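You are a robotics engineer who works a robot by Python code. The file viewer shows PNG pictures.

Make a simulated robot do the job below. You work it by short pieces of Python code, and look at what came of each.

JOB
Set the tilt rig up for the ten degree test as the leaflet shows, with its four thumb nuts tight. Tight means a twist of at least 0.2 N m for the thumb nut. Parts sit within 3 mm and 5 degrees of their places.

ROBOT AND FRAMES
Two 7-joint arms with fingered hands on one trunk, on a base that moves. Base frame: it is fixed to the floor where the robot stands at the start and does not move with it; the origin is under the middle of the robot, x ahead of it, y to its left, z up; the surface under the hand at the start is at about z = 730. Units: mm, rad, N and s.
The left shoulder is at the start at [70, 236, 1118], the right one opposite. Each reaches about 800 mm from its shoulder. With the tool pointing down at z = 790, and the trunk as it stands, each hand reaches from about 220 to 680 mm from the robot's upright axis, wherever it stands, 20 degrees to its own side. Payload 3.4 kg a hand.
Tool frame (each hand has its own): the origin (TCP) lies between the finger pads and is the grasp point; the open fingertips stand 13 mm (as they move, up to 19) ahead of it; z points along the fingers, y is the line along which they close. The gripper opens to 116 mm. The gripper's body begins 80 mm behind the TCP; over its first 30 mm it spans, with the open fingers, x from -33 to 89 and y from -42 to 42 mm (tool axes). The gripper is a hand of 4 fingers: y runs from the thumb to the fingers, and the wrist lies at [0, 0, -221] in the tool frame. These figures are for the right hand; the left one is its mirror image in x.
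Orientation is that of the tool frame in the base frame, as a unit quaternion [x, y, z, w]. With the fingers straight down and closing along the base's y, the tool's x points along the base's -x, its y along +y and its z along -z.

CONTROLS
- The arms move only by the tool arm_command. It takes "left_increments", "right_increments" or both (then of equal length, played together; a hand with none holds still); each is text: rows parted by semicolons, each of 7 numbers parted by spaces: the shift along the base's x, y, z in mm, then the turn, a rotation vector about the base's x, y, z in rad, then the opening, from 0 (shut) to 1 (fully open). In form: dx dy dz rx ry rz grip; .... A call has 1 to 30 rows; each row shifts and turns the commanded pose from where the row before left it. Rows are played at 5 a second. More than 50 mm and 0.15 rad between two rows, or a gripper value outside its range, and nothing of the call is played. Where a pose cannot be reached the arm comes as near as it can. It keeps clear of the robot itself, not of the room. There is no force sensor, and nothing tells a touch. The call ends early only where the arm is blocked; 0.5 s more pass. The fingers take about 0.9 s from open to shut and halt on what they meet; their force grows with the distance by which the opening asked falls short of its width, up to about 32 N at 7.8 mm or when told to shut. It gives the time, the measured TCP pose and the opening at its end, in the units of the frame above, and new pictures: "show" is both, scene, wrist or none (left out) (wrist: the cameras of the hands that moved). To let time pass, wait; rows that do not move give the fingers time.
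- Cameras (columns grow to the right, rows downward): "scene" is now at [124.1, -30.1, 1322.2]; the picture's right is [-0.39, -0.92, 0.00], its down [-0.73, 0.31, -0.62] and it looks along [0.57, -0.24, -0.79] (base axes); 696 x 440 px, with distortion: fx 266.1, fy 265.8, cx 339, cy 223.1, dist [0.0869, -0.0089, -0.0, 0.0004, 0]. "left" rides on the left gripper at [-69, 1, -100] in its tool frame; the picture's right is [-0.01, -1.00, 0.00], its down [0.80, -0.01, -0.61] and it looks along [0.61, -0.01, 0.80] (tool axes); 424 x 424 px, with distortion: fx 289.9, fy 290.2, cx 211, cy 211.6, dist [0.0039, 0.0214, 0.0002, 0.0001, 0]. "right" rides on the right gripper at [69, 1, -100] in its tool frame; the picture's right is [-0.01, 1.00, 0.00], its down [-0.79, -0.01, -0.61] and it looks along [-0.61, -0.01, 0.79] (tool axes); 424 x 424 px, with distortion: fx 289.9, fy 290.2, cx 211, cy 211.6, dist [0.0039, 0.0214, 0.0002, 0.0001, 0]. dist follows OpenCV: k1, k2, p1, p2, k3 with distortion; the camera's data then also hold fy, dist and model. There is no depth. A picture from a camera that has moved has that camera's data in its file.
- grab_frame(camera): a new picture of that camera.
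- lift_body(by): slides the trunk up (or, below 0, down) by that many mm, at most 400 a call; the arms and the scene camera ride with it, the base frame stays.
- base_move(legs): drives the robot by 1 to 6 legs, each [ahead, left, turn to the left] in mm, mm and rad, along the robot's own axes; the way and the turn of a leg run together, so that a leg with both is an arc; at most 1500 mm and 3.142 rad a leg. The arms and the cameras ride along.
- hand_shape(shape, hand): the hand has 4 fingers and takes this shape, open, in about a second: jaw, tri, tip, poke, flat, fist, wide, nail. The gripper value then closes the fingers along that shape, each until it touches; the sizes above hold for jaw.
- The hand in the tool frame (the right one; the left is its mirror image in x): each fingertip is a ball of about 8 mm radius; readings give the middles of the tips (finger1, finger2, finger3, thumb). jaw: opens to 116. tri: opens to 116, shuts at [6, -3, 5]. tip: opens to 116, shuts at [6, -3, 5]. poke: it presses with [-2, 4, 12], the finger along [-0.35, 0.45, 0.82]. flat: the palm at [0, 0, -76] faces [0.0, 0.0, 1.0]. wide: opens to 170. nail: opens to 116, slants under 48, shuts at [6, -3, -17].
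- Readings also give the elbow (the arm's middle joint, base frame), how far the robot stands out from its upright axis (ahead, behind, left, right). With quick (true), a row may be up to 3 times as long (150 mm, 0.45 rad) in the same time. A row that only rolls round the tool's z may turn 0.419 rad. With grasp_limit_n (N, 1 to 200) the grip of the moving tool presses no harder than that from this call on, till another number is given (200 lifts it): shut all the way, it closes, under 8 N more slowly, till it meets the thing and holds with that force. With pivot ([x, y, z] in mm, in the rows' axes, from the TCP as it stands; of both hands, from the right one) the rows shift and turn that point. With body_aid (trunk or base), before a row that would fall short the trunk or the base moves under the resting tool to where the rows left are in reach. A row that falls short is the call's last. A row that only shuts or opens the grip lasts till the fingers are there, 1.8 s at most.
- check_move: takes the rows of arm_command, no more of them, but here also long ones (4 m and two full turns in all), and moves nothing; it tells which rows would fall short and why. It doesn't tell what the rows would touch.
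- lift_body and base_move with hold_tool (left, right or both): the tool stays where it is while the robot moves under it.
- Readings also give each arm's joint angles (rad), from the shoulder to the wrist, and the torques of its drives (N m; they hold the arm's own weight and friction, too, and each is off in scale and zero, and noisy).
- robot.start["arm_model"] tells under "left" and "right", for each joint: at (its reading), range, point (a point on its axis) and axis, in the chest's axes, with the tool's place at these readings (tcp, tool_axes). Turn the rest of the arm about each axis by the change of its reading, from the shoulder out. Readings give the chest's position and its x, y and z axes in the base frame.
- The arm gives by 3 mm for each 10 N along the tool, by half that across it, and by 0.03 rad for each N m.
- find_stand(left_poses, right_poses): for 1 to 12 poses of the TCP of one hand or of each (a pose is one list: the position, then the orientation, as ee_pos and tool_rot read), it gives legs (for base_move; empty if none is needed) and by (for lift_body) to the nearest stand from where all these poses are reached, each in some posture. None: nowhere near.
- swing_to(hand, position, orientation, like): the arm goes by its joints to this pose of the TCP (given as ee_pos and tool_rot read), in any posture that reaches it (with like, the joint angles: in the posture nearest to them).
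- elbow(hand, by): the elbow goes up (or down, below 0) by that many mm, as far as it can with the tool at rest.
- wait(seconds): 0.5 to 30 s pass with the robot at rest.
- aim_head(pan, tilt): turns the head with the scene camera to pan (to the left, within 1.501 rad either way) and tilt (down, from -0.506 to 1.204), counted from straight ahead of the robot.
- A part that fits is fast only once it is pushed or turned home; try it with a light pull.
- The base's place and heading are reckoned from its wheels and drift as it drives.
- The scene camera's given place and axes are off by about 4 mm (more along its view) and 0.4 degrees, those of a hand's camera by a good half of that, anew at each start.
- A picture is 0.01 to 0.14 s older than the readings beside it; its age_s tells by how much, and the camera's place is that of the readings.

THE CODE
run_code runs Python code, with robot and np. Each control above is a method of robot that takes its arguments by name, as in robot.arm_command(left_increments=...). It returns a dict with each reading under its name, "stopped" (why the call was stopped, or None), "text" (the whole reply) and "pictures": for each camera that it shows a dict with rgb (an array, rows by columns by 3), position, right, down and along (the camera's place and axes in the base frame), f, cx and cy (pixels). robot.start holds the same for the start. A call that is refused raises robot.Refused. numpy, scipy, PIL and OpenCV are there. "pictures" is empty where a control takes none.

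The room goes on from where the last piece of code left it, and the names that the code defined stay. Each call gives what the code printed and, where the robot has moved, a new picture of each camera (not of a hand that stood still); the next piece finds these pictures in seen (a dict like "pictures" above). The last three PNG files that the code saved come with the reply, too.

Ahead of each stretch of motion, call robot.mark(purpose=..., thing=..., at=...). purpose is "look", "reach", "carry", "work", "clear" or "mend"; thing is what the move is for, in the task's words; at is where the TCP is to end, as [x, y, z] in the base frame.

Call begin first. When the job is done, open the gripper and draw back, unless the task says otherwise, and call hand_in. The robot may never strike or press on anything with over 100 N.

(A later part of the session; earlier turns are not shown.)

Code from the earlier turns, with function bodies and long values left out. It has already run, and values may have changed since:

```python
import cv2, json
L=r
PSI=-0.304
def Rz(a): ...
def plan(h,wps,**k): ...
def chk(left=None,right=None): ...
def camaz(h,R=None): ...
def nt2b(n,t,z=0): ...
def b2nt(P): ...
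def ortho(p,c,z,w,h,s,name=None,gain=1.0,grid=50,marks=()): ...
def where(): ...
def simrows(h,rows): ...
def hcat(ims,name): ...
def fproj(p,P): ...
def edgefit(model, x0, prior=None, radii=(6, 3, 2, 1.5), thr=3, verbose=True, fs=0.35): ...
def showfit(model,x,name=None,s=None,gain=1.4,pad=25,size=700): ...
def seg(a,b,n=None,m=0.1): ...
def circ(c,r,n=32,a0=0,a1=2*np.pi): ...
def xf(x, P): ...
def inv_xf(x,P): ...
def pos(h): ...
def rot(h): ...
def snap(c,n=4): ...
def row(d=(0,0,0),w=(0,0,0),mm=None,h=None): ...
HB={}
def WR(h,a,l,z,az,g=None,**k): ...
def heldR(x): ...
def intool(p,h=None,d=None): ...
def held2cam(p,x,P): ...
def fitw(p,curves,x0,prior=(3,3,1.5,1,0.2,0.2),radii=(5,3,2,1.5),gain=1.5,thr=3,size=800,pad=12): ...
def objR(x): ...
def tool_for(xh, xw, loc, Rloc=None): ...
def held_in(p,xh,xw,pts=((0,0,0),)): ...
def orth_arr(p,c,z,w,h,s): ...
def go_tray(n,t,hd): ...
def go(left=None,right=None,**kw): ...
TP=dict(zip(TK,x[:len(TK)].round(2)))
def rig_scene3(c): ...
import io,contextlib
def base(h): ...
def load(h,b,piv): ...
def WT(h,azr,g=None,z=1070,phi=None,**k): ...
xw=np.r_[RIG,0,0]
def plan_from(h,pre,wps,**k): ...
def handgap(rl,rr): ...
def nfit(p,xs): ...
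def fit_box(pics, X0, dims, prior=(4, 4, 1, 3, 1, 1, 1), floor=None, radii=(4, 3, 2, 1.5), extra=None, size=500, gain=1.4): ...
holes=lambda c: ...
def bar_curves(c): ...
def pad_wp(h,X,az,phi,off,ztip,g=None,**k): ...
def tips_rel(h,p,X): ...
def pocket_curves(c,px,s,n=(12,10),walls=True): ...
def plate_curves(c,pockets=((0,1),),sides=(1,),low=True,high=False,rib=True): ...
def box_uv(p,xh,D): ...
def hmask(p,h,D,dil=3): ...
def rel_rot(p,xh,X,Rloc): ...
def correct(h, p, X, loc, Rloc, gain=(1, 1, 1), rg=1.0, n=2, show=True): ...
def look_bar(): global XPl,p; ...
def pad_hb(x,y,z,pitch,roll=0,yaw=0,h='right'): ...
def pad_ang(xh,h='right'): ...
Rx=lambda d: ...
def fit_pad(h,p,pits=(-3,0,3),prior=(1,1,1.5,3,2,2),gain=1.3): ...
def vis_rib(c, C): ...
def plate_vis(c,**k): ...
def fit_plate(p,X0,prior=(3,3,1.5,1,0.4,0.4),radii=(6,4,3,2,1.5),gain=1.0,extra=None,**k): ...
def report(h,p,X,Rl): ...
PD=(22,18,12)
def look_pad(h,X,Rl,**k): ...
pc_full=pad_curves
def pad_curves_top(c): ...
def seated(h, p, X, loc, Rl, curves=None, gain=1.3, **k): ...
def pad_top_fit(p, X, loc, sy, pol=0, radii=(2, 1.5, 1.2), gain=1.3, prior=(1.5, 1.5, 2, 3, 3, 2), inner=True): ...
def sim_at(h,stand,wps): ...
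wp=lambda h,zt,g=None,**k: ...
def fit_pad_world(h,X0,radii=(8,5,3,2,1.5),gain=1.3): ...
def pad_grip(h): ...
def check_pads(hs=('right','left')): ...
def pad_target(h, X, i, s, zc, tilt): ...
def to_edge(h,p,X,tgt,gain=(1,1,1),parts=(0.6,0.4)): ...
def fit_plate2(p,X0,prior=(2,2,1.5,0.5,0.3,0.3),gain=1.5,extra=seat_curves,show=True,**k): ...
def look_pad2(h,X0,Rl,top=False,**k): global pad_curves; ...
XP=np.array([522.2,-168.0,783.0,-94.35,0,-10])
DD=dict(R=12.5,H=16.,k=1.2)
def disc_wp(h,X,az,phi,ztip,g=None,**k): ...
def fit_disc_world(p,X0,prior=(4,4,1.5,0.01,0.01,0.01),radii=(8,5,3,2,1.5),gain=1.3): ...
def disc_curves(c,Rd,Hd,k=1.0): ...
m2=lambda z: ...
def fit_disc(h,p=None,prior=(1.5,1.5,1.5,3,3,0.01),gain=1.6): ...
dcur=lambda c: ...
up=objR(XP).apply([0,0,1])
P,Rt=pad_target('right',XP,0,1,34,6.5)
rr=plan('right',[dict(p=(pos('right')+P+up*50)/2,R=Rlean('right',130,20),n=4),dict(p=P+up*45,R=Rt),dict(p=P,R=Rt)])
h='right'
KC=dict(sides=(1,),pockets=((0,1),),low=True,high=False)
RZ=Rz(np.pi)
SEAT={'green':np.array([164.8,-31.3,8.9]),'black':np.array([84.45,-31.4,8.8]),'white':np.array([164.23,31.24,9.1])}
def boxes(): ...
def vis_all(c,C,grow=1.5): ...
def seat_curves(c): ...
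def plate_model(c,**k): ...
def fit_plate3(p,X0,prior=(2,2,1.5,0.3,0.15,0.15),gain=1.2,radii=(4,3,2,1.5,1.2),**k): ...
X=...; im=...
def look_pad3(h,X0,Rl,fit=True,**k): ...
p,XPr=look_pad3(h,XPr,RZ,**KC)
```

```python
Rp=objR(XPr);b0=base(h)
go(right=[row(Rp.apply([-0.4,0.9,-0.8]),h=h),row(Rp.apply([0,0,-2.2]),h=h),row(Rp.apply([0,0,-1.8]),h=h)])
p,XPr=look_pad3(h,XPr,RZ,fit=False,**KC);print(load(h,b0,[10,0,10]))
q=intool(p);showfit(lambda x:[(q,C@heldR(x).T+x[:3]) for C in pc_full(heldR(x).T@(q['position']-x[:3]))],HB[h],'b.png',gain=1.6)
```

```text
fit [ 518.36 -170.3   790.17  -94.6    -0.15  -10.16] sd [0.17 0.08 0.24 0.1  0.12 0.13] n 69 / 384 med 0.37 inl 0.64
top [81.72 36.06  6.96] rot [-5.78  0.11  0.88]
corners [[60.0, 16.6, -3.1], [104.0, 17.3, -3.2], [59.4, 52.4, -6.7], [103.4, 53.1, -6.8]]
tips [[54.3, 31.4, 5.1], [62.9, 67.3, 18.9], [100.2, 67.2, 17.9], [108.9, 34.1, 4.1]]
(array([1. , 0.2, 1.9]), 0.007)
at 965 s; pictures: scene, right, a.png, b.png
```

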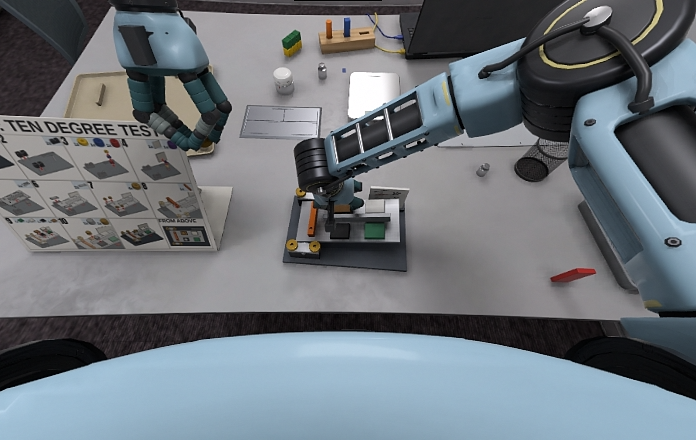

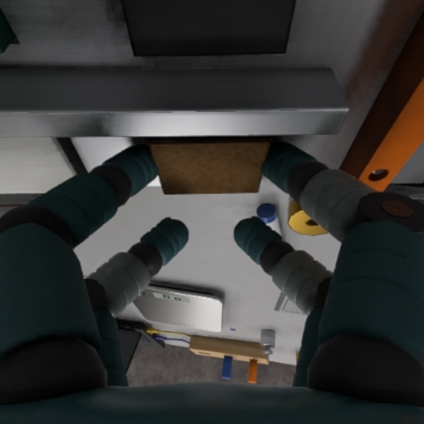

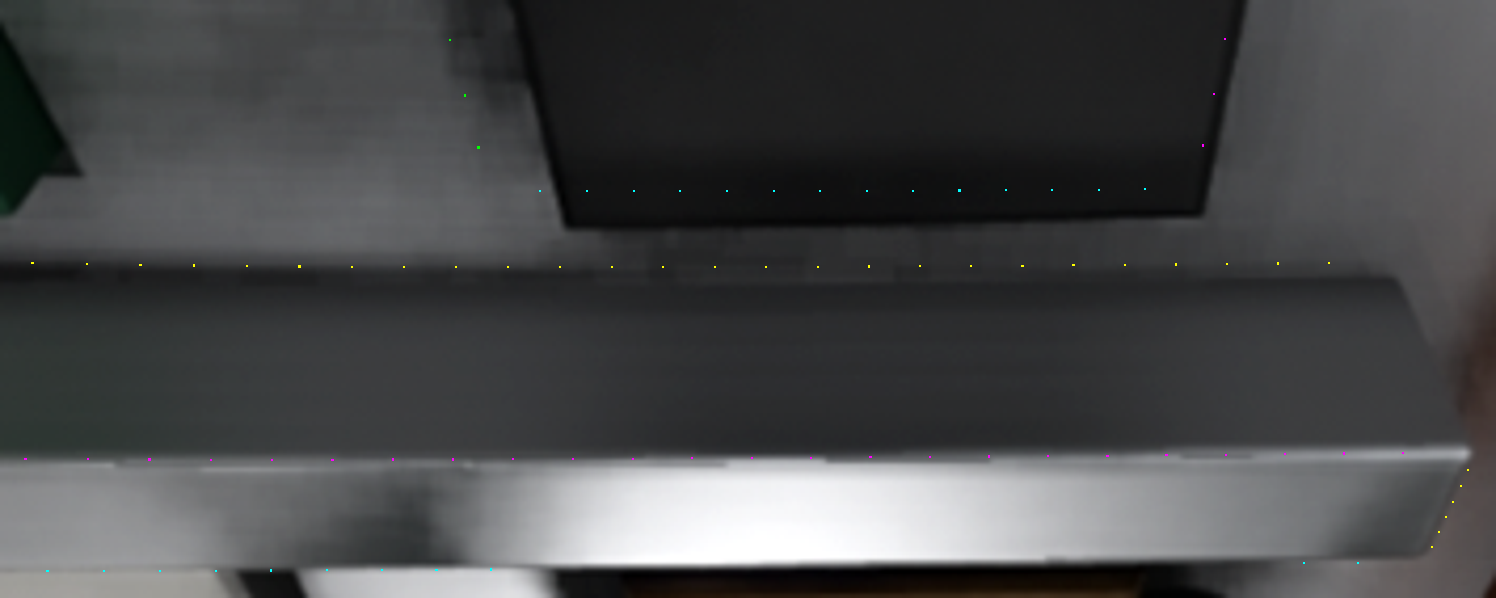

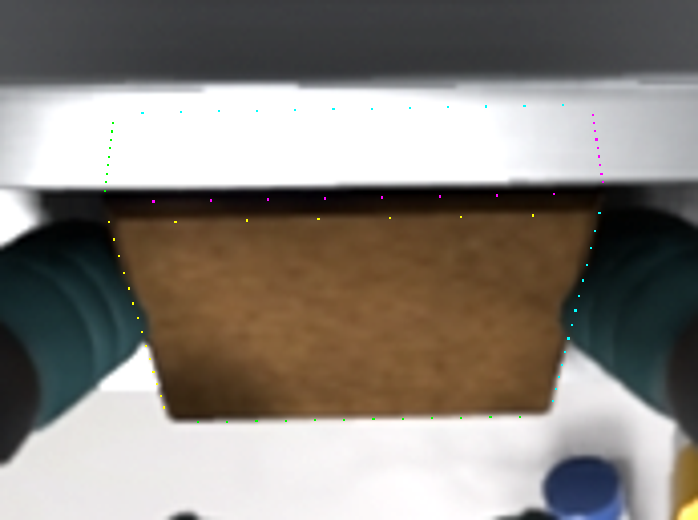

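```python
SEAT['black']=np.array([84.45,-30.8,8.8])
def fit_plate4(p,X0,**k):
    res=[]
    for d in([0,0,0],[1,0,0],[-1,0,0],[0,0,-1.5],[1,0,-1.5],[0,1,0],[0,-1,0]):
        f=io.StringIO()
        with contextlib.redirect_stdout(f): X,im=fit_plate3(p,X0+np.r_[d,0,0,0],radii=(3,2,1.5,1.2),prior=(1.5,1.5,1.2,0.3,0.15,0.15),**k)
        t=f.getvalue();res.append((-float(t.split('inl')[1])*float(t.split(' n ')[1].split('/')[0]),X,im,t))
    res.sort(key=lambda r:r[0]);print([(round(r[0]),r[1][:4].round(1).tolist()) for r in res[:4]]);return res[0][1],res[0][2]
XPr,im=fit_plate4(p,np.array([521.0,-168.1,783.8,-94.1,0,-10]),**KC);im.save('a.png');report(h,p,XPr,RZ)
```

```text
[(-53, [521.9, -168.8, 784.7, -93.9]), (-48, [522.1, -168.9, 784.6, -94.0]), (-39, [522.1, -169.1, 785.0, -94.9]), (-35, [522.7, -168.3, 784.2, -94.6])]
top [84.77 31.75 12.1 ] rot [-6.23 -0.05  0.19]
corners [[62.8, 12.5, 2.1], [106.8, 12.6, 2.1], [62.7, 48.3, -1.8], [106.7, 48.4, -1.8]]
tips [[57.3, 27.4, 10.2], [66.3, 63.3, 23.8], [103.6, 62.8, 22.9], [111.9, 29.4, 9.4]]
at 965 s; pictures: a.png
```

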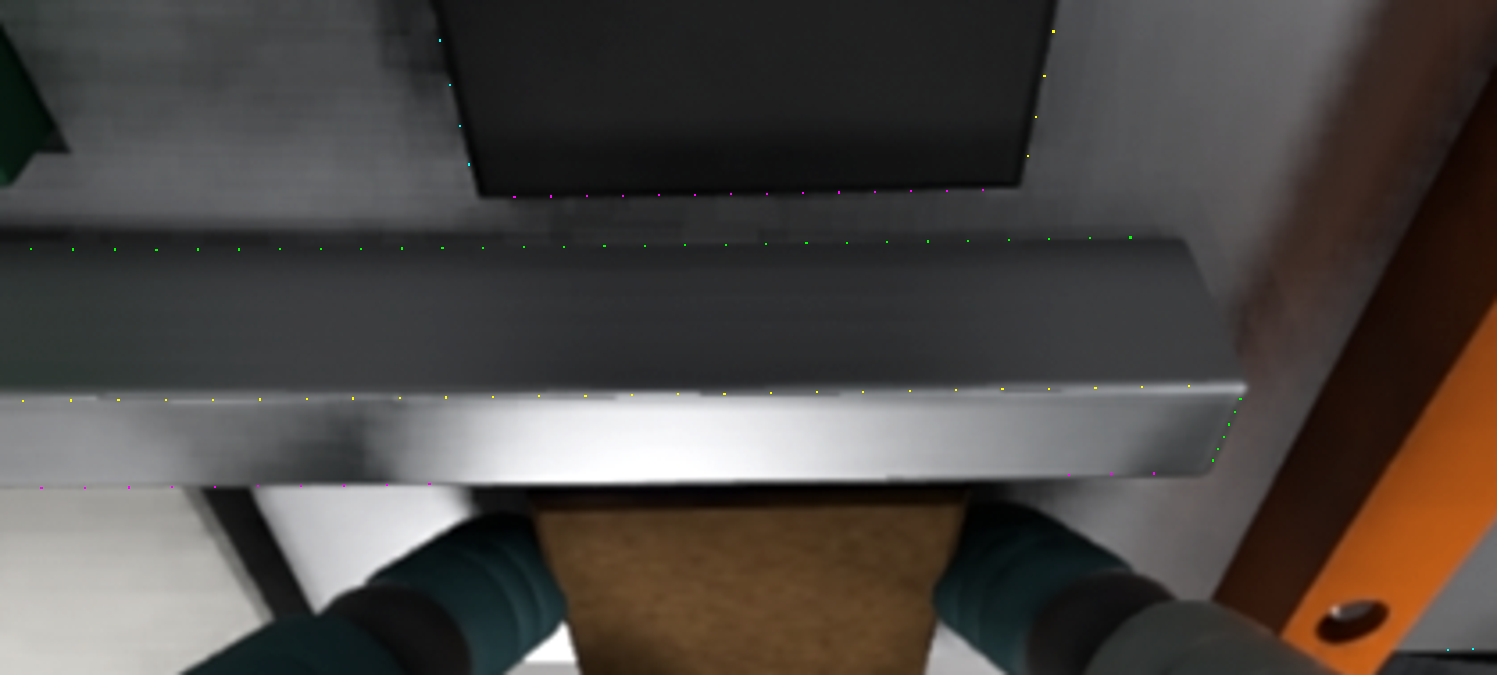

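```python
go(right=[row(Rp.apply([-0.1,0.9,-1.2]),h=h),row(h=h)]);print(load(h,b0,[10,0,10]))
robot.mark(purpose='clear',thing='cork pad',at=[float(v) for v in pos(h)+up*30])
go(right=[row(up*0.5,mm=42,h=h),row(up*0.7,mm=52,h=h),row(up*6,mm=54,h=h),row(up*16,mm=54,h=h),row(up*12,mm=54,h=h)])
p=snap(h,8);hmask(p,h,None)
XPr,im=fit_plate4(p,np.array([521.4,-168.2,783.6,-94.1,0,-10]),sides=(1,),pockets=(),low=True,high=False);im.save('a.png')
ims=[]
for pol in(1,-1):
    z,im=pad_top_fit(p,XPr,np.array([84.6,31.2,9.0]),-1,pol,gain=1.5,radii=(3,2,1.5,1.2));ims.append(im)
hcat(ims,'b.png')
```

```text
(array([0.7, 0.4, 3.7]), 0.014)
[(-109, [521.8, -169.7, 785.7, -94.4]), (-109, [521.8, -169.7, 785.8, -94.4]), (-108, [521.8, -169.7, 785.7, -94.4]), (-106, [521.7, -169.7, 785.8, -94.4])]
fit [83.76 31.53  7.86  0.63  0.27  0.03] sd [0.06 0.17 0.23 0.29 0.51 0.25] n 60 / 60 med 0.05 inl 1.0
fit [83.78 31.74  7.84 -0.08  0.44  0.  ] sd [0.07 0.39 0.23 1.15 0.58 0.25] n 46 / 60 med 0.04 inl 1.0
at 968 s; pictures: scene, right, a.png, b.png
```

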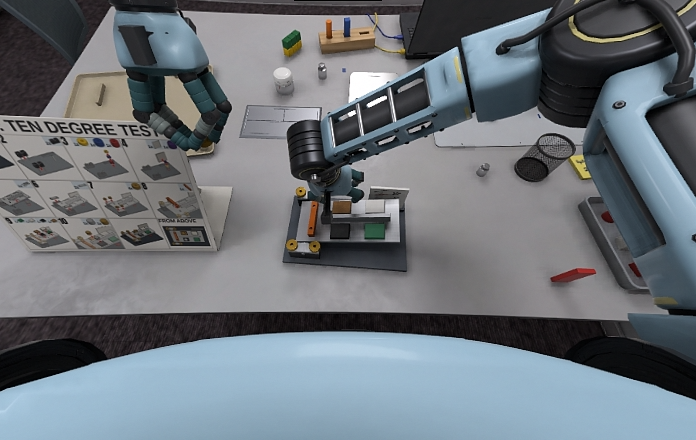

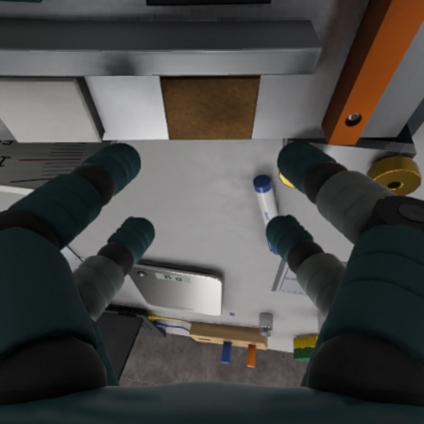

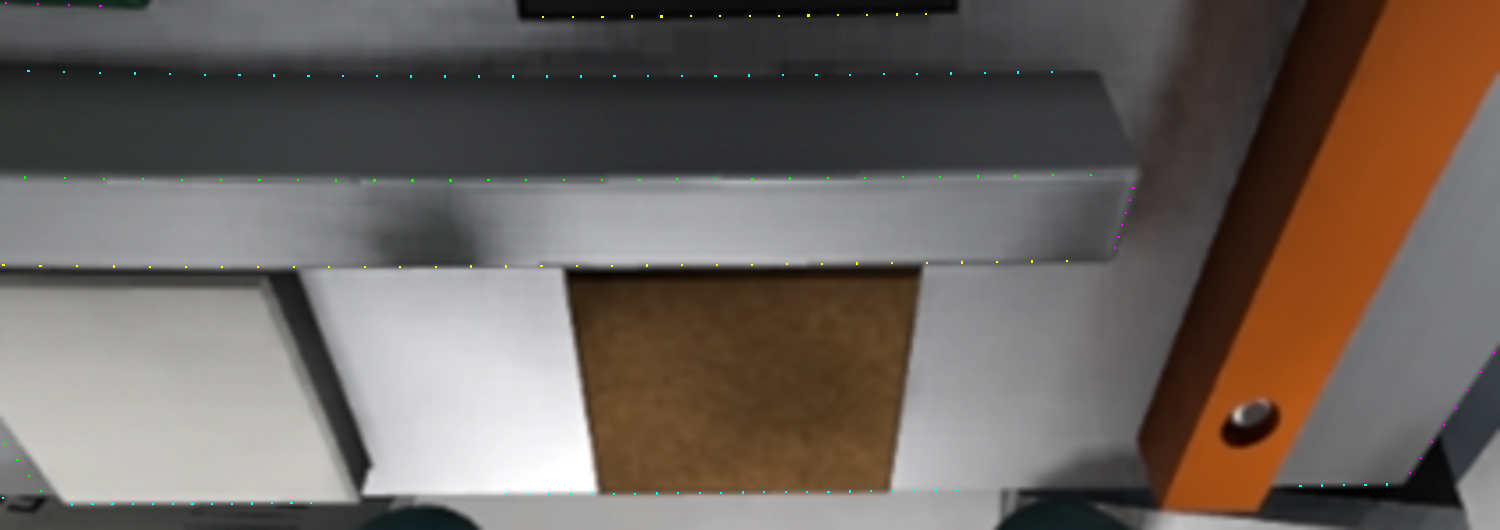

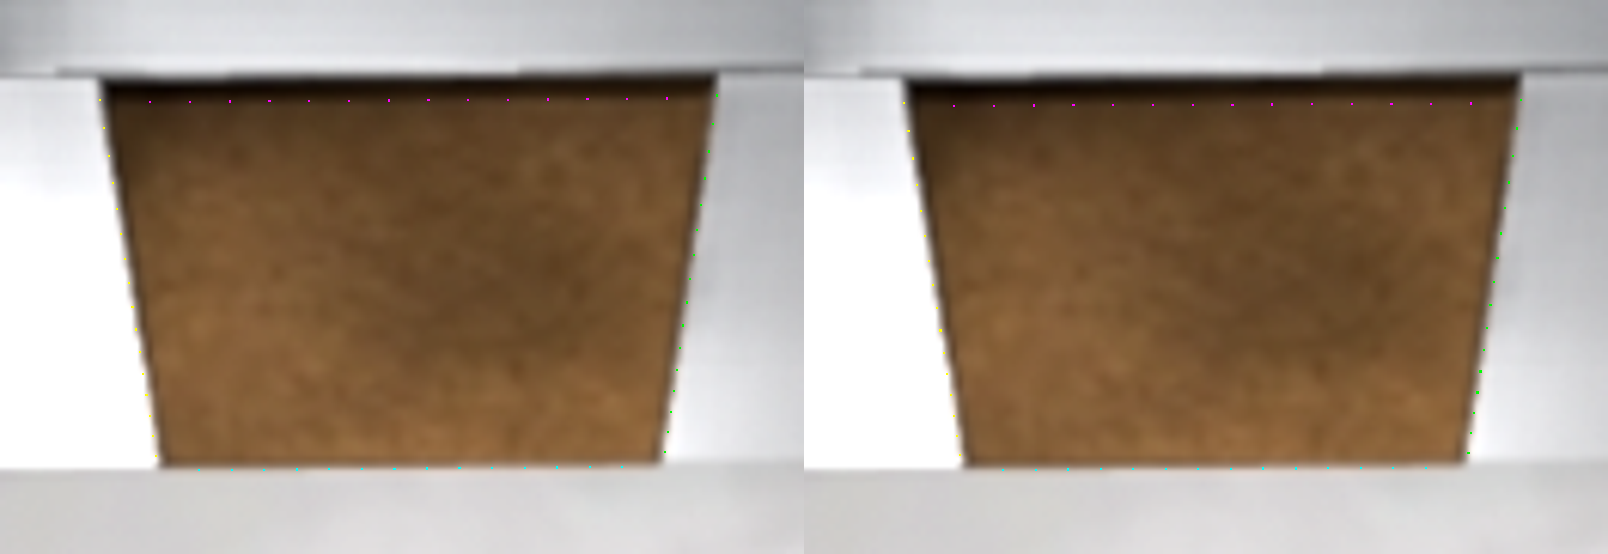

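```python
SEAT['cork']=np.array([84.2,31.3,8.8]);h='left';pD,im=fit_disc(h,prior=(1,1,1,1.5,2,0.01));im.save('b.png')
XP=np.array([522.2,-168.1,783.4,-94.2,0,-10]);up=objR(XP).apply([0,0,1]);RDl=Rz(-np.pi/2)
P,Rt=tool_for(HB[h],XP,[84.5,31.1,9+DD['H']+20],RDl);print(np.degrees(camaz(h,Rt)-PSI))
rr=plan('right',[dict(p=pos('right')+[0,0,35]),WT('right',120,40,phi=25)])
rl=[row(h='left')]*6+plan('left',[dict(p=P+up*55,R=Rt),dict(p=P,R=Rt)])
g=handgap(rl,rr);print(g);o=simrows('left',rl);chk(rl,rr)
```

```text
fit [-16.45  -0.05  -1.21  -0.14 -24.98   0.  ] sd [0.15 0.21 0.44 1.09 1.15 0.01] n 30 / 56 med 0.1 inl 0.9
tips [[-0.4, -17.1, -5.3], [0.3, 17.4, -5.4]] 20.4
-8.858149540743295
[165. 176. 196. 219. 243. 259. 267. 267. 262. 252. 237. 228. 227. 236. 239.]
left rows 15 err 0.0/0.000 clr 111 q [ 1.4   0.19 -1.78  1.16 -1.18  1.45 -0.77] elb [ 447.   15. 1130.]
left left hand would fall short: row 10, 11, 12, 13, 14, 15 (row 10: the arm would meet the other arm; short by 28.0 mm and 0.017 rad; another posture of the arm reaches the last pose; with body_aid the robot looks for a place from which the rows are in reach)
left fingertips at the last pose, as now bent (base frame): [[144.0, -288.0, 835.0], [113.0, -276.0, 855.0], [106.0, -286.0, 858.0], [124.0, -316.0, 841.0]]
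right every row is in reach
right fingertips at the last pose, as now bent (base frame): [[41.0, -438.0, 1057.0], [40.0, -472.0, 1073.0], [-29.0, -473.0, 1073.0], [-29.0, -438.0, 1057.0]]
at 968 s; pictures: scene, b.png
```

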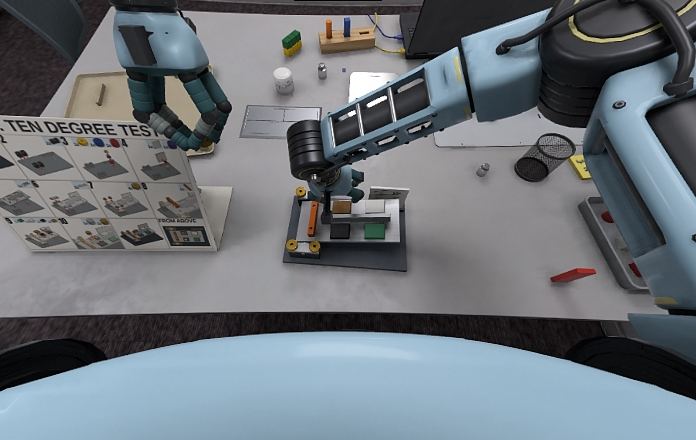

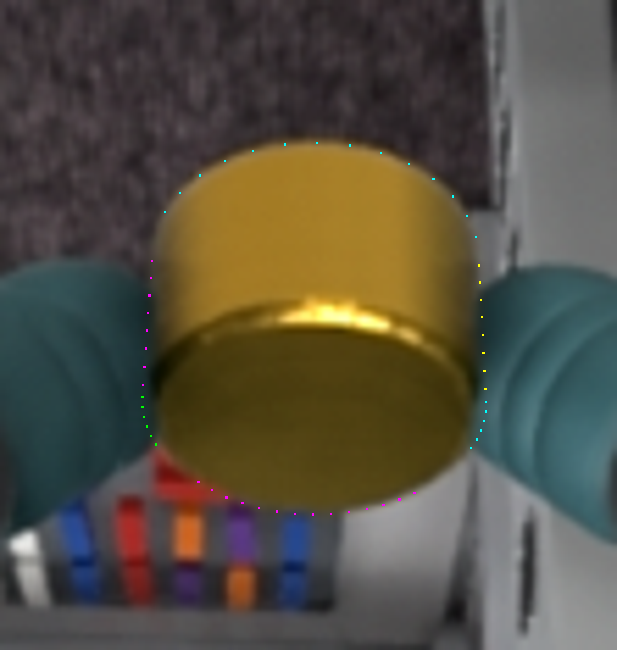

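```python
robot.mark(purpose='carry',thing='brass disc',at=[float(v) for v in P-up*20])
go(left=rl,right=rr)
p,im=fit_disc(h,prior=(1,1,1,1.5,2,0.01));im.save('b.png')
def dmask(p,h):
    m=hmask(p,h,None).astype(np.uint8);uv=held2cam(p,HB[h],np.vstack([circ([0,0,0],14,20),circ([0,0,-DD['H']],14,20)]));cv2.fillConvexPoly(m,cv2.convexHull(uv.round().astype(np.int32)),1);p['mask']=m>0
def drep(h,p,X):
    P_,w=held_in(p,HB[h],X,[[0,0,0],[0,0,-DD['H']]]);a=(P_[0]-P_[1])/DD['H'];print('base',P_[1].round(2),'lean',np.degrees(a[:2]).round(1),'tips',inv_xf(X,p['tp']+p['tR'].apply(np.array(L[h+'_fingertips']))).round(1).tolist());return P_[1],a
dmask(p,h);KD=dict(sides=(1,),pockets=(),low=True,high=False)
XPl,im=fit_plate3(p,XP,radii=(6,4,3,2,1.5),**KD);im.save('a.png');drep(h,p,XPl)
```

```text
fit [-16.52  -0.14  -1.18  -0.64 -24.67  -0.  ] sd [0.17 0.25 0.45 1.17 1.17 0.01] n 30 / 56 med 0.11 inl 0.87
tips [[0.5, -17.9, -5.9], [0.2, 17.3, -5.2]] 20.3
fit [ 522.6  -168.03  783.27  -94.06   -0.2    -9.69] sd [0.13 0.04 0.1  0.06 0.09 0.05] n 146 / 366 med 0.28 inl 0.77
base [87.66 30.85 29.13] lean [0.5 0.1] tips [[69.9, 30.4, 38.6], [81.9, -2.0, 58.2], [93.0, -2.4, 57.4], [105.1, 30.6, 39.0]]
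at 973 s; pictures: scene, right, left, b.png, a.png
```

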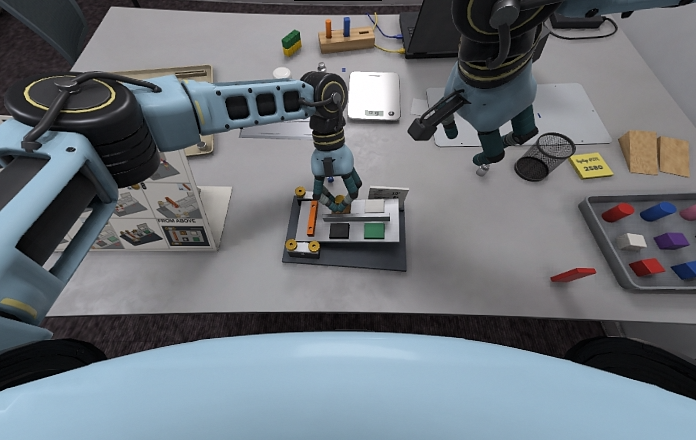

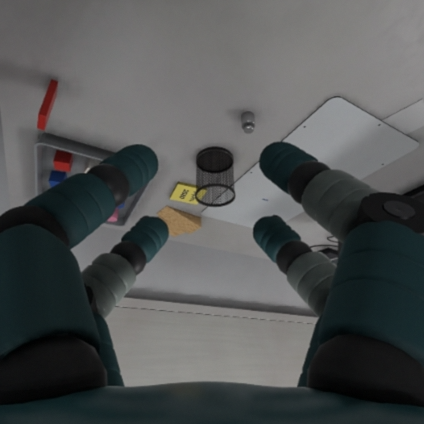

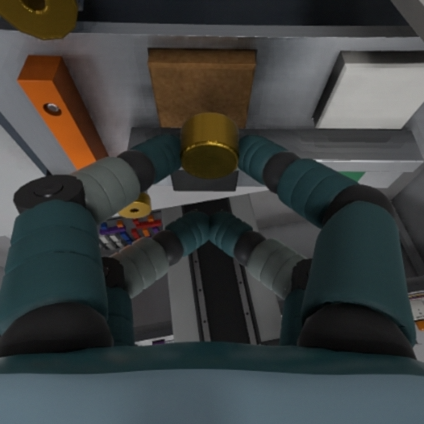

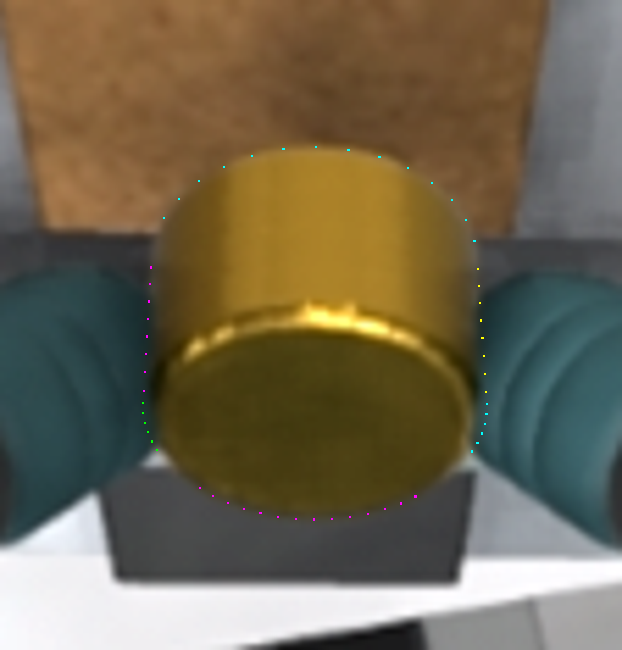

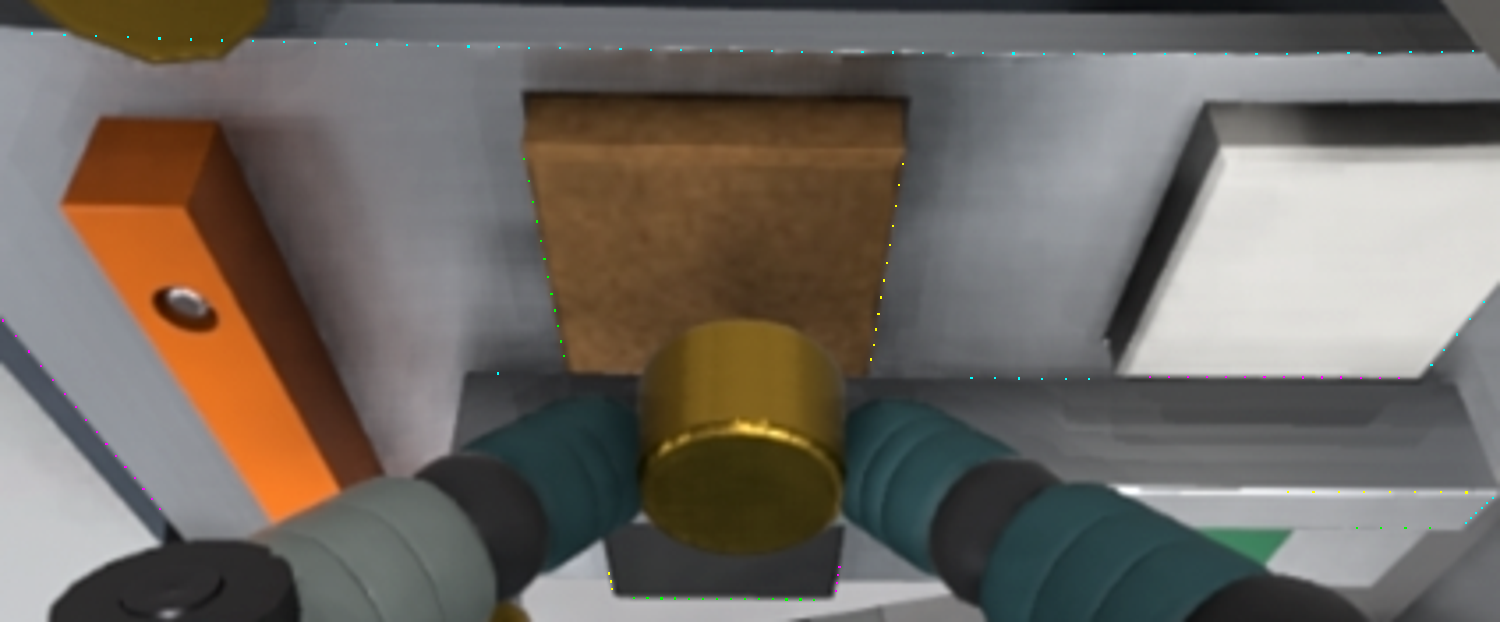

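```python
b,a=drep(h,p,XPl);Rp=objR(XPl);d=np.array([84.5,31.2,12.0])-b
go(left=[row(Rp.apply(d*0.6),h=h),row(Rp.apply(d*0.4),h=h)])
def look_disc(h,X,**k):
    p,im=fit_disc(h,prior=(0.5,0.5,0.4,1,1,0.01));im.save('b.png');dmask(p,h)
    X,im=fit_plate3(p,np.r_[X[:4],0,-10],radii=(5,4,3,2,1.5),**k);im.save('a.png');return p,X,drep(h,p,X)[0]
p,XPl,b=look_disc(h,XPl,**KD);b0=base(h)
```

```text
base [87.66 30.85 29.13] lean [0.5 0.1] tips [[69.9, 30.4, 38.6], [81.9, -2.0, 58.2], [93.0, -2.4, 57.4], [105.1, 30.6, 39.0]]
fit [-16.43  -0.08  -1.06  -0.59 -24.6   -0.  ] sd [0.14 0.18 0.28 0.84 0.77 0.01] n 31 / 56 med 0.14 inl 0.94
tips [[0.3, -17.8, -5.8], [0.1, 17.4, -5.1]] 20.3
fit [ 522.92 -168.43  783.47  -94.18    0.01   -9.72] sd [0.16 0.06 0.11 0.06 0.13 0.06] n 103 / 366 med 0.3 inl 0.76
base [83.83 30.56 11.98] lean [0.5 0.4] tips [[66.1, 30.3, 21.5], [78.2, -2.1, 41.2], [89.3, -2.5, 40.4], [101.3, 30.5, 21.9]]
at 974 s; pictures: scene, left, b.png, a.png
```

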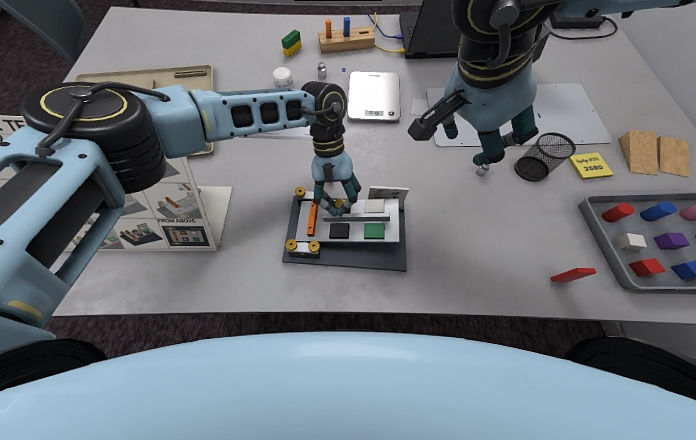

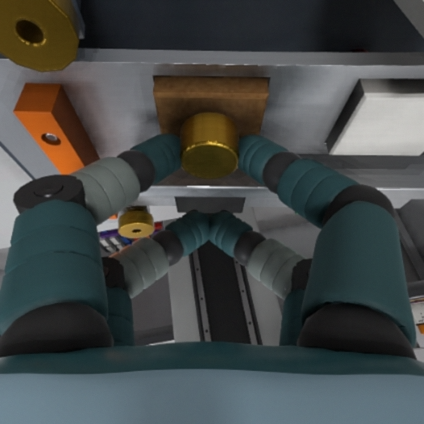

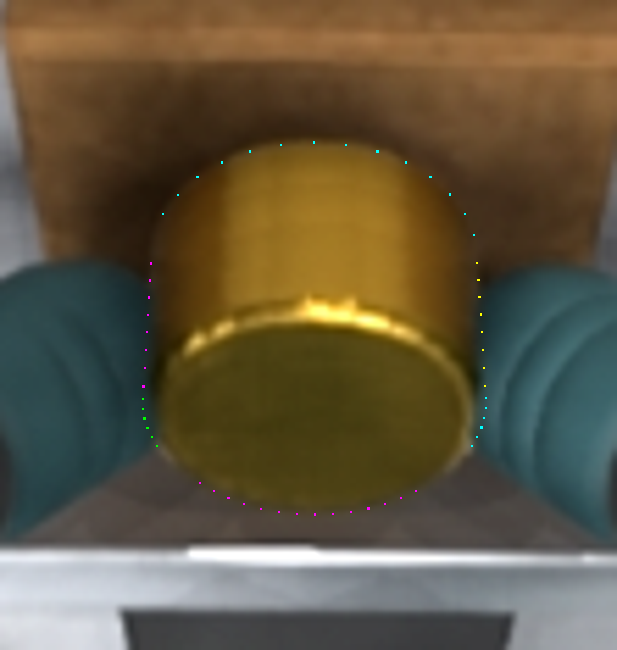

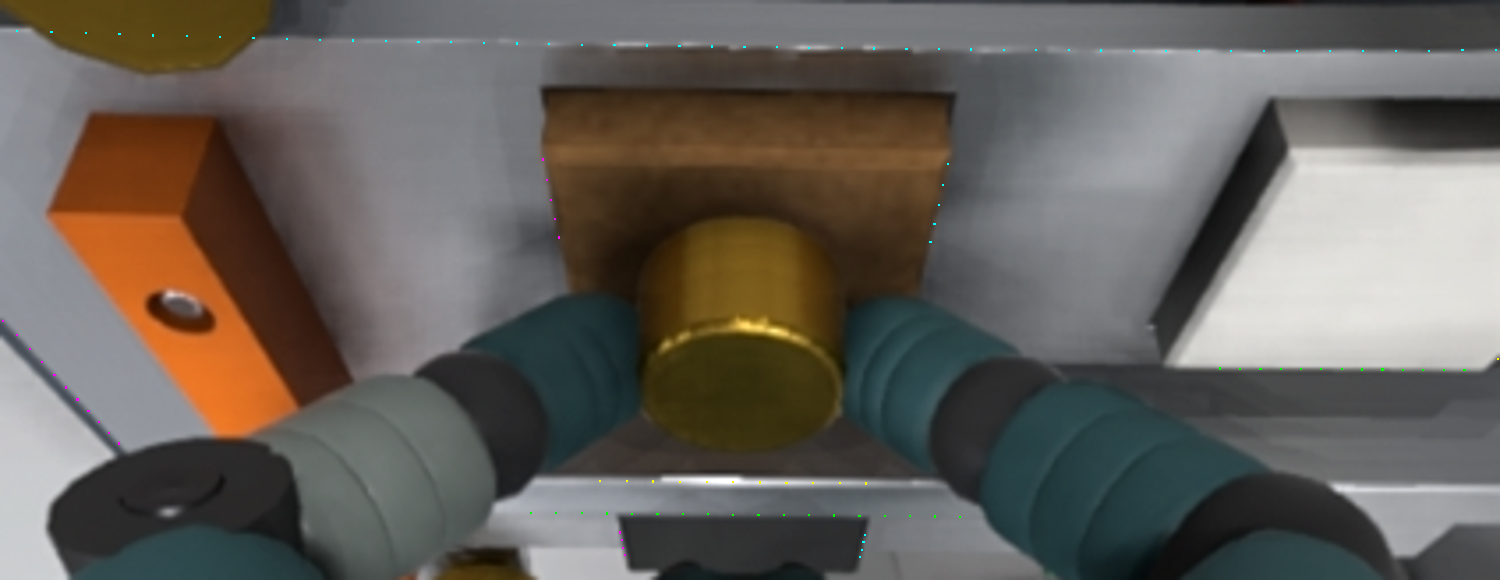

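```python
go(left=[row(Rp.apply([0.7,0.6,-1.6]),h=h),row(Rp.apply([0,0,-1.7]),h=h)])
p,XPl,b=look_disc(h,XPl,**KD);print(load(h,b0,[-18,0,14]))
```

```text
fit [-16.2   -0.22  -1.1   -0.77 -24.44  -0.  ] sd [0.15 0.2  0.3  0.88 0.78 0.01] n 31 / 56 med 0.19 inl 0.81
tips [[0.1, -17.9, -6.0], [-0.1, 17.2, -5.2]] 20.4
fit [ 521.86 -168.62  782.49  -94.12    0.02   -9.81] sd [0.17 0.06 0.11 0.07 0.13 0.06] n 99 / 366 med 0.28 inl 0.69
base [84.12 30.6  10.09] lean [0.7 0.4] tips [[66.3, 30.5, 19.5], [78.4, -1.9, 39.2], [89.5, -2.2, 38.4], [101.5, 30.8, 19.9]]
(array([-1. ,  0.2,  1.8]), 0.028)
at 975 s; pictures: scene, b.png, a.png
```

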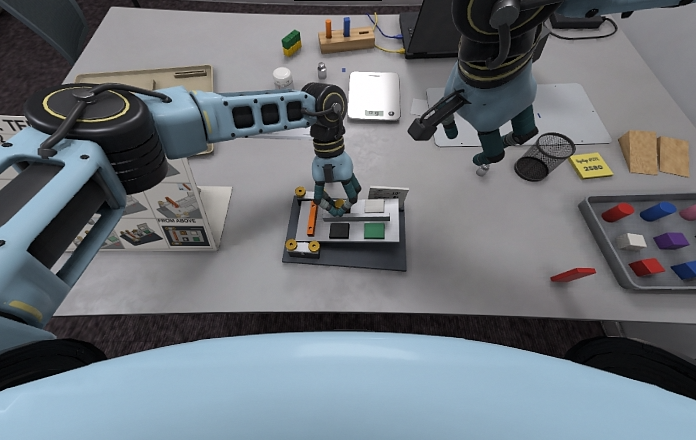

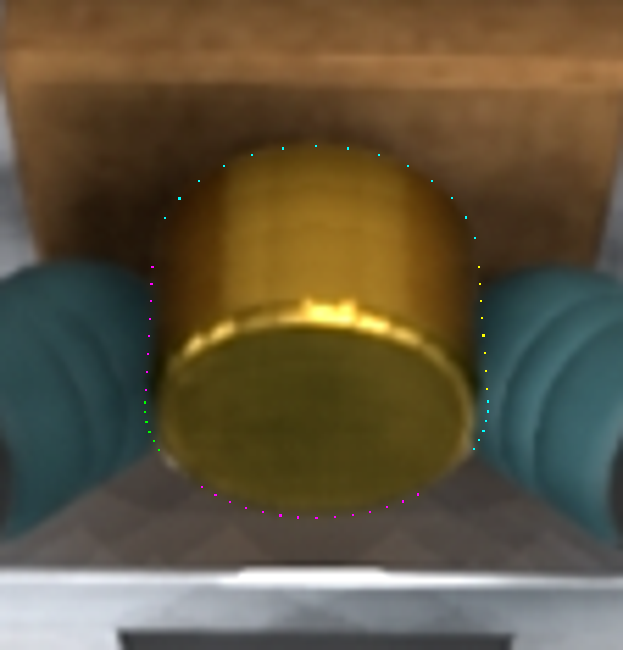

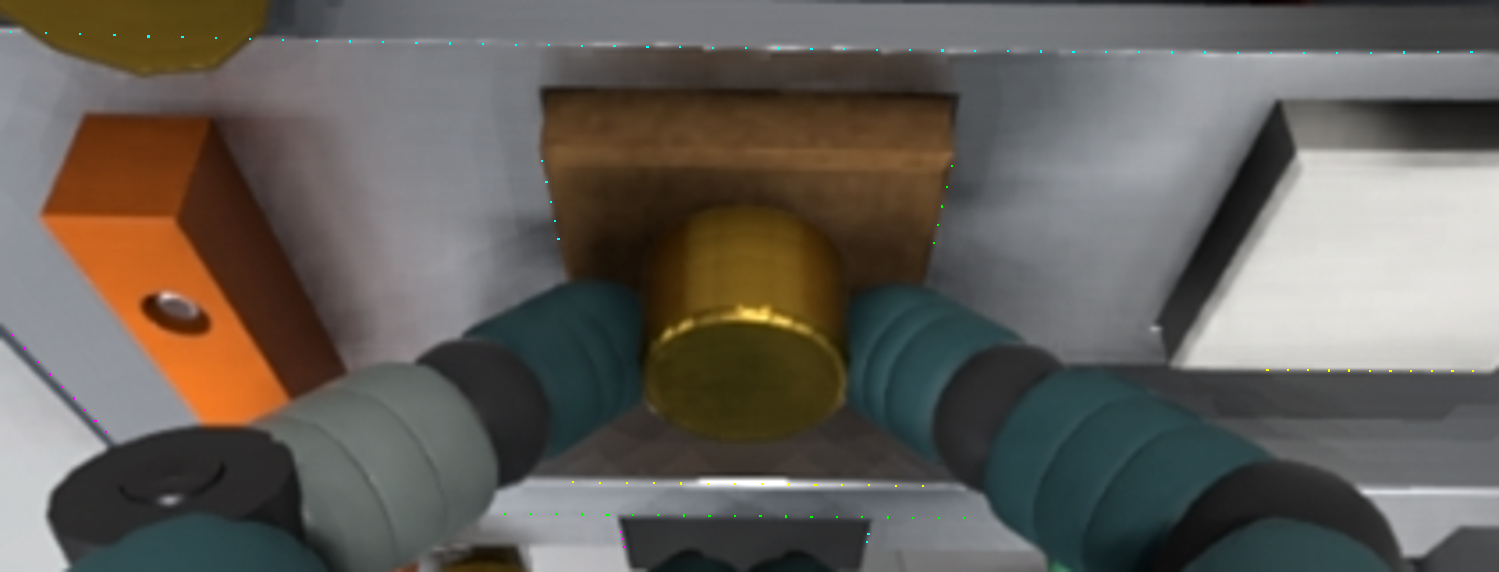

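```python
robot.mark(purpose='clear',thing='brass disc',at=[float(v) for v in pos(h)+up*30])
go(left=[row(Rp.apply([0.2,0.3,-0.3]),mm=22,h=h),row(up*0.5,mm=32,h=h),row(up*1.5,mm=38,h=h),row(up*8,mm=40,h=h),row(up*16,mm=40,h=h),row(up*8,mm=40,h=h)])
def disc_on(h,X,loc,**k):
    p=snap(h,8);hmask(p,h,None);m=p['mask'].copy()
    uv=fproj(p,xf(X,np.vstack([circ([0,0,0],14,20),circ([0,0,-16],14,20)])+loc));o=m.astype(np.uint8);cv2.fillConvexPoly(o,cv2.convexHull(uv.round().astype(np.int32)),1);p['mask']=o>0
    X,im=fit_plate3(p,np.r_[X[:4],0,-10],radii=(5,4,3,2,1.5),**k);im.save('a.png');p['mask']=m
    cs=disc_curves(inv_xf(X,p['position'])-loc,DD['R'],DD['H'],DD['k'])[:-1];mdl=lambda z:[(p,xf(X,C+z)) for C in cs]
    z=edgefit(mdl,loc,prior=(2,2,0.4),radii=(5,3,2,1.5),thr=1);showfit(mdl,z,'b.png',gain=1.5,size=700,pad=35);return p,X,z
p,XPl,z=disc_on(h,XPl,np.array([84.2,30.8,9+16.0]),**KD)
```

```text
fit [ 523.11 -167.28  782.83  -94.24   -0.3    -9.63] sd [0.09 0.05 0.09 0.04 0.09 0.05] n 211 / 366 med 0.29 inl 0.76
fit [83.93 30.58 25.13] sd [0.06 0.23 0.26] n 56 / 56 med 0.23 inl 0.86
at 977 s; pictures: scene, left, a.png, b.png
```

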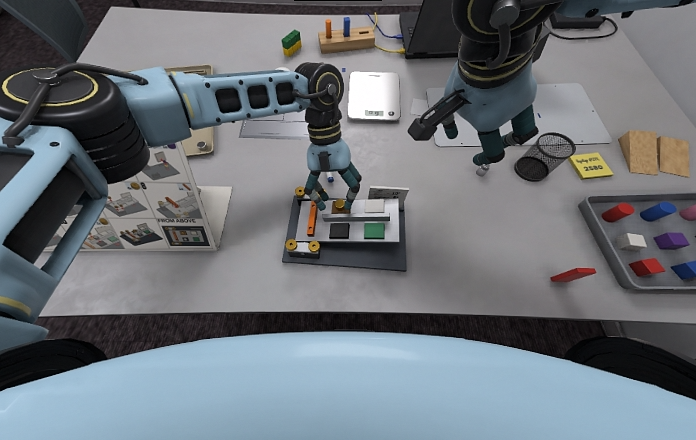

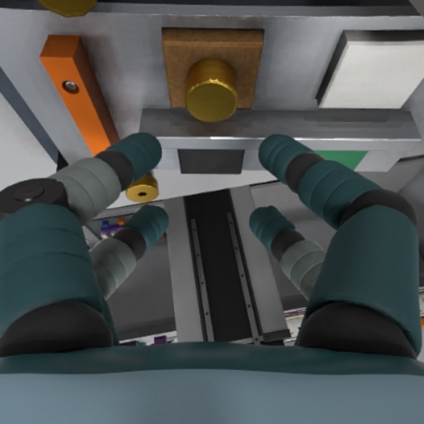

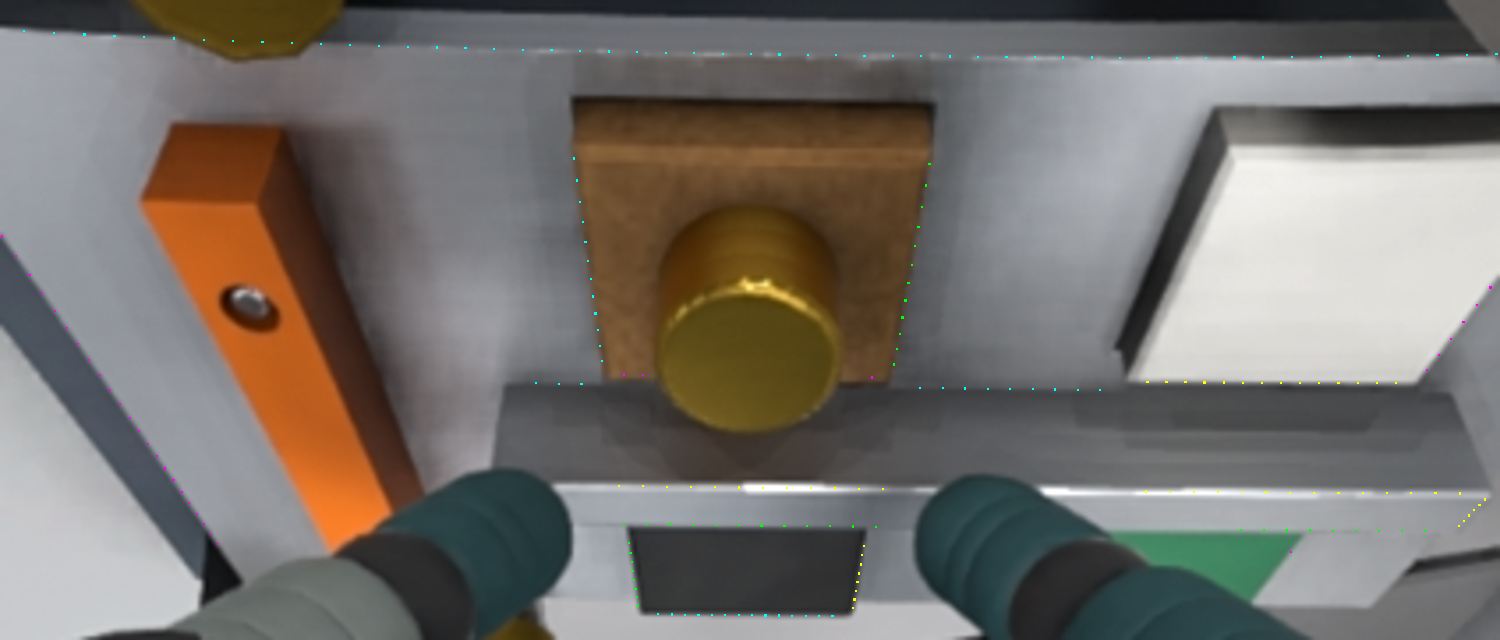

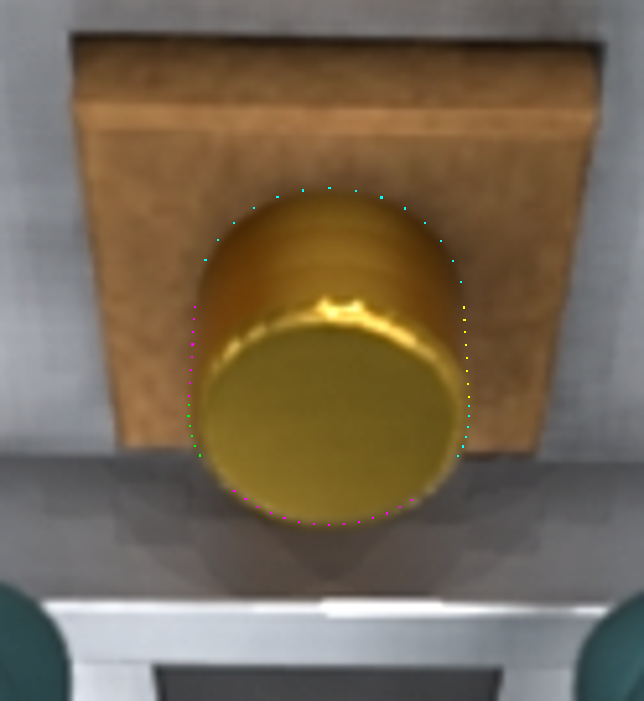

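```python
rl=plan('left',[dict(p=pos('left')+[0,0,35]),WR('left',400,230,1070,-10,60)]);o=simrows('left',rl);print(handgap(rl,None).min())
go(left=rl)
ps=snap('scene',8);x,im=fitw(ps,rig_scene3,xw);print(x)
RREF=orth_arr(ps,(500,-267),741,400,280,1.0);ortho(ps,(515,-265),800,400,280,2.5,'b.png',1.1,0)
XS=np.array([800,172.3,747.6])
for st in((985,770,-93),(1005,760,-93),(960,765,-93)):
    for az in(50,40):print(st,az,sim_at('right',st,[disc_wp('right',XS,az,25,z_) for z_ in(200,100,10)]))
```

```text
left rows 9 err 0.0/0.000 clr 95 q [ 1.96  1.08 -1.65  2.06 -1.28  1.73 -0.75] elb [ 320.  219. 1236.]
218.0
fit [ 515.23 -265.45  742.28  -94.21   -0.02   -0.  ] sd [0.29 0.22 0.7  0.13 0.2  0.2 ] n 100 / 100 med 0.08 inl 1.0
[ 515.23 -265.45  742.28  -94.21   -0.02   -0.  ]
(985, 770, -93) 50 err 7.6 clr 102 q7 -3.00 elb [ 714.  444. 1126.]
(985, 770, -93) 40 err 0.0 clr 104 q7 -2.91 elb [ 730.  444. 1118.]
(1005, 760, -93) 50 err 7.8 clr 104 q7 -2.96 elb [ 710.  437. 1132.]
(1005, 760, -93) 40 err 0.0 clr 110 q7 -2.86 elb [ 726.  435. 1127.]
(960, 765, -93) 50 err 7.5 clr 87 q7 -2.97 elb [ 702.  438. 1122.]
(960, 765, -93) 40 err 0.0 clr 87 q7 -2.88 elb [ 720.  439. 1116.]
at 979 s; pictures: scene, left, b.png
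```

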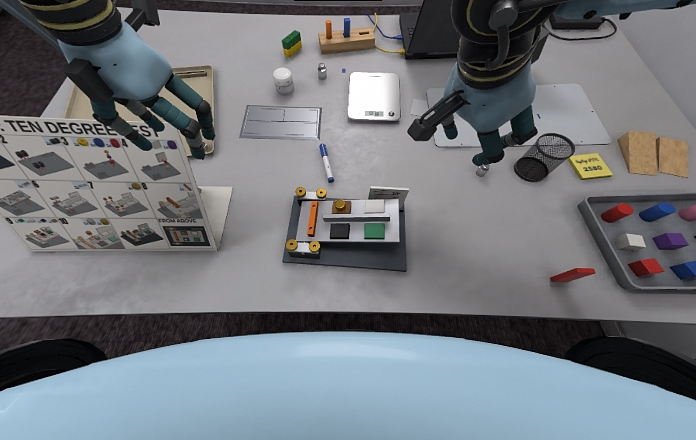

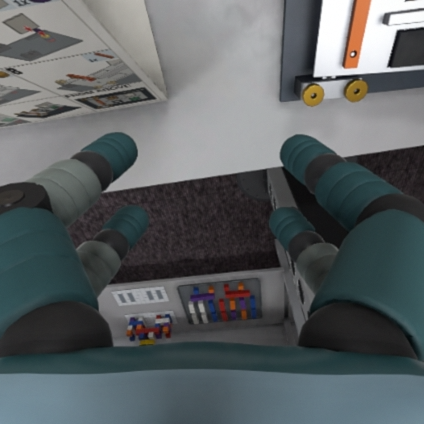

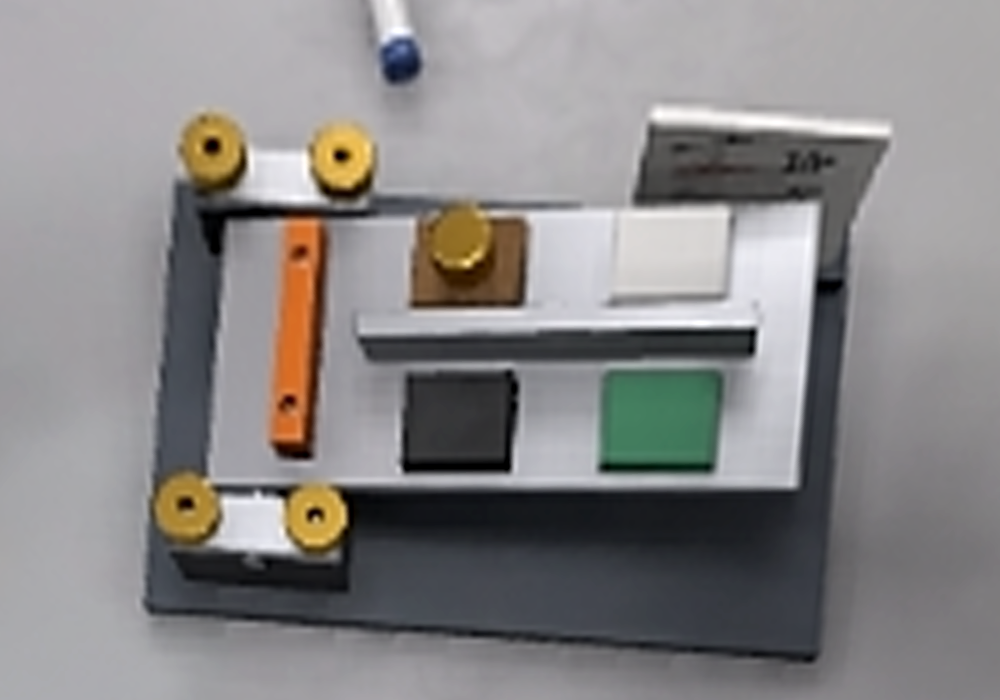

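```python
robot.mark(purpose='reach',thing='silver disc in the tray',at=[float(v) for v in nt2b(*XS)])
ps=go_tray(1012,762,-93);print(where())
h='right';AZS=50;w=disc_wp(h,XS,AZS,25,46,40)
rr=plan(h,[dict(p=w['p']+[0,0,70],R=w['R'],g=w['g']),w]);r2=plan_from(h,rr,[disc_wp(h,XS,AZS,25,10,33)]);o=simrows(h,r2);print(handgap(None,rr).min());chk(None,r2)
ortho(ps,(800,190),747,160,120,7,'a.png',1.2,20,marks=[XS[:2]])
```

```text
match 0.98 1.7999999999999998
reg PSI -0.5454 ORG [-258.8   188.57    0.  ] res [0. 0. 0.]
robot [1007.73  767.34  -92.45]
[1007.73  767.34  -92.45]
right rows 13 err 0.0/0.000 clr 108 q [ 1.45  0.23 -2.25  1.02 -1.82  0.91 -2.99] elb [ 717.  441. 1132.]
338.0
right every row is in reach
right fingertips at the last pose, as now bent (base frame): [[522.0, -103.0, 740.0], [489.0, -114.0, 756.0], [471.0, -61.0, 755.0], [503.0, -50.0, 740.0]]
at 989 s; pictures: scene, right, left, a.png
```

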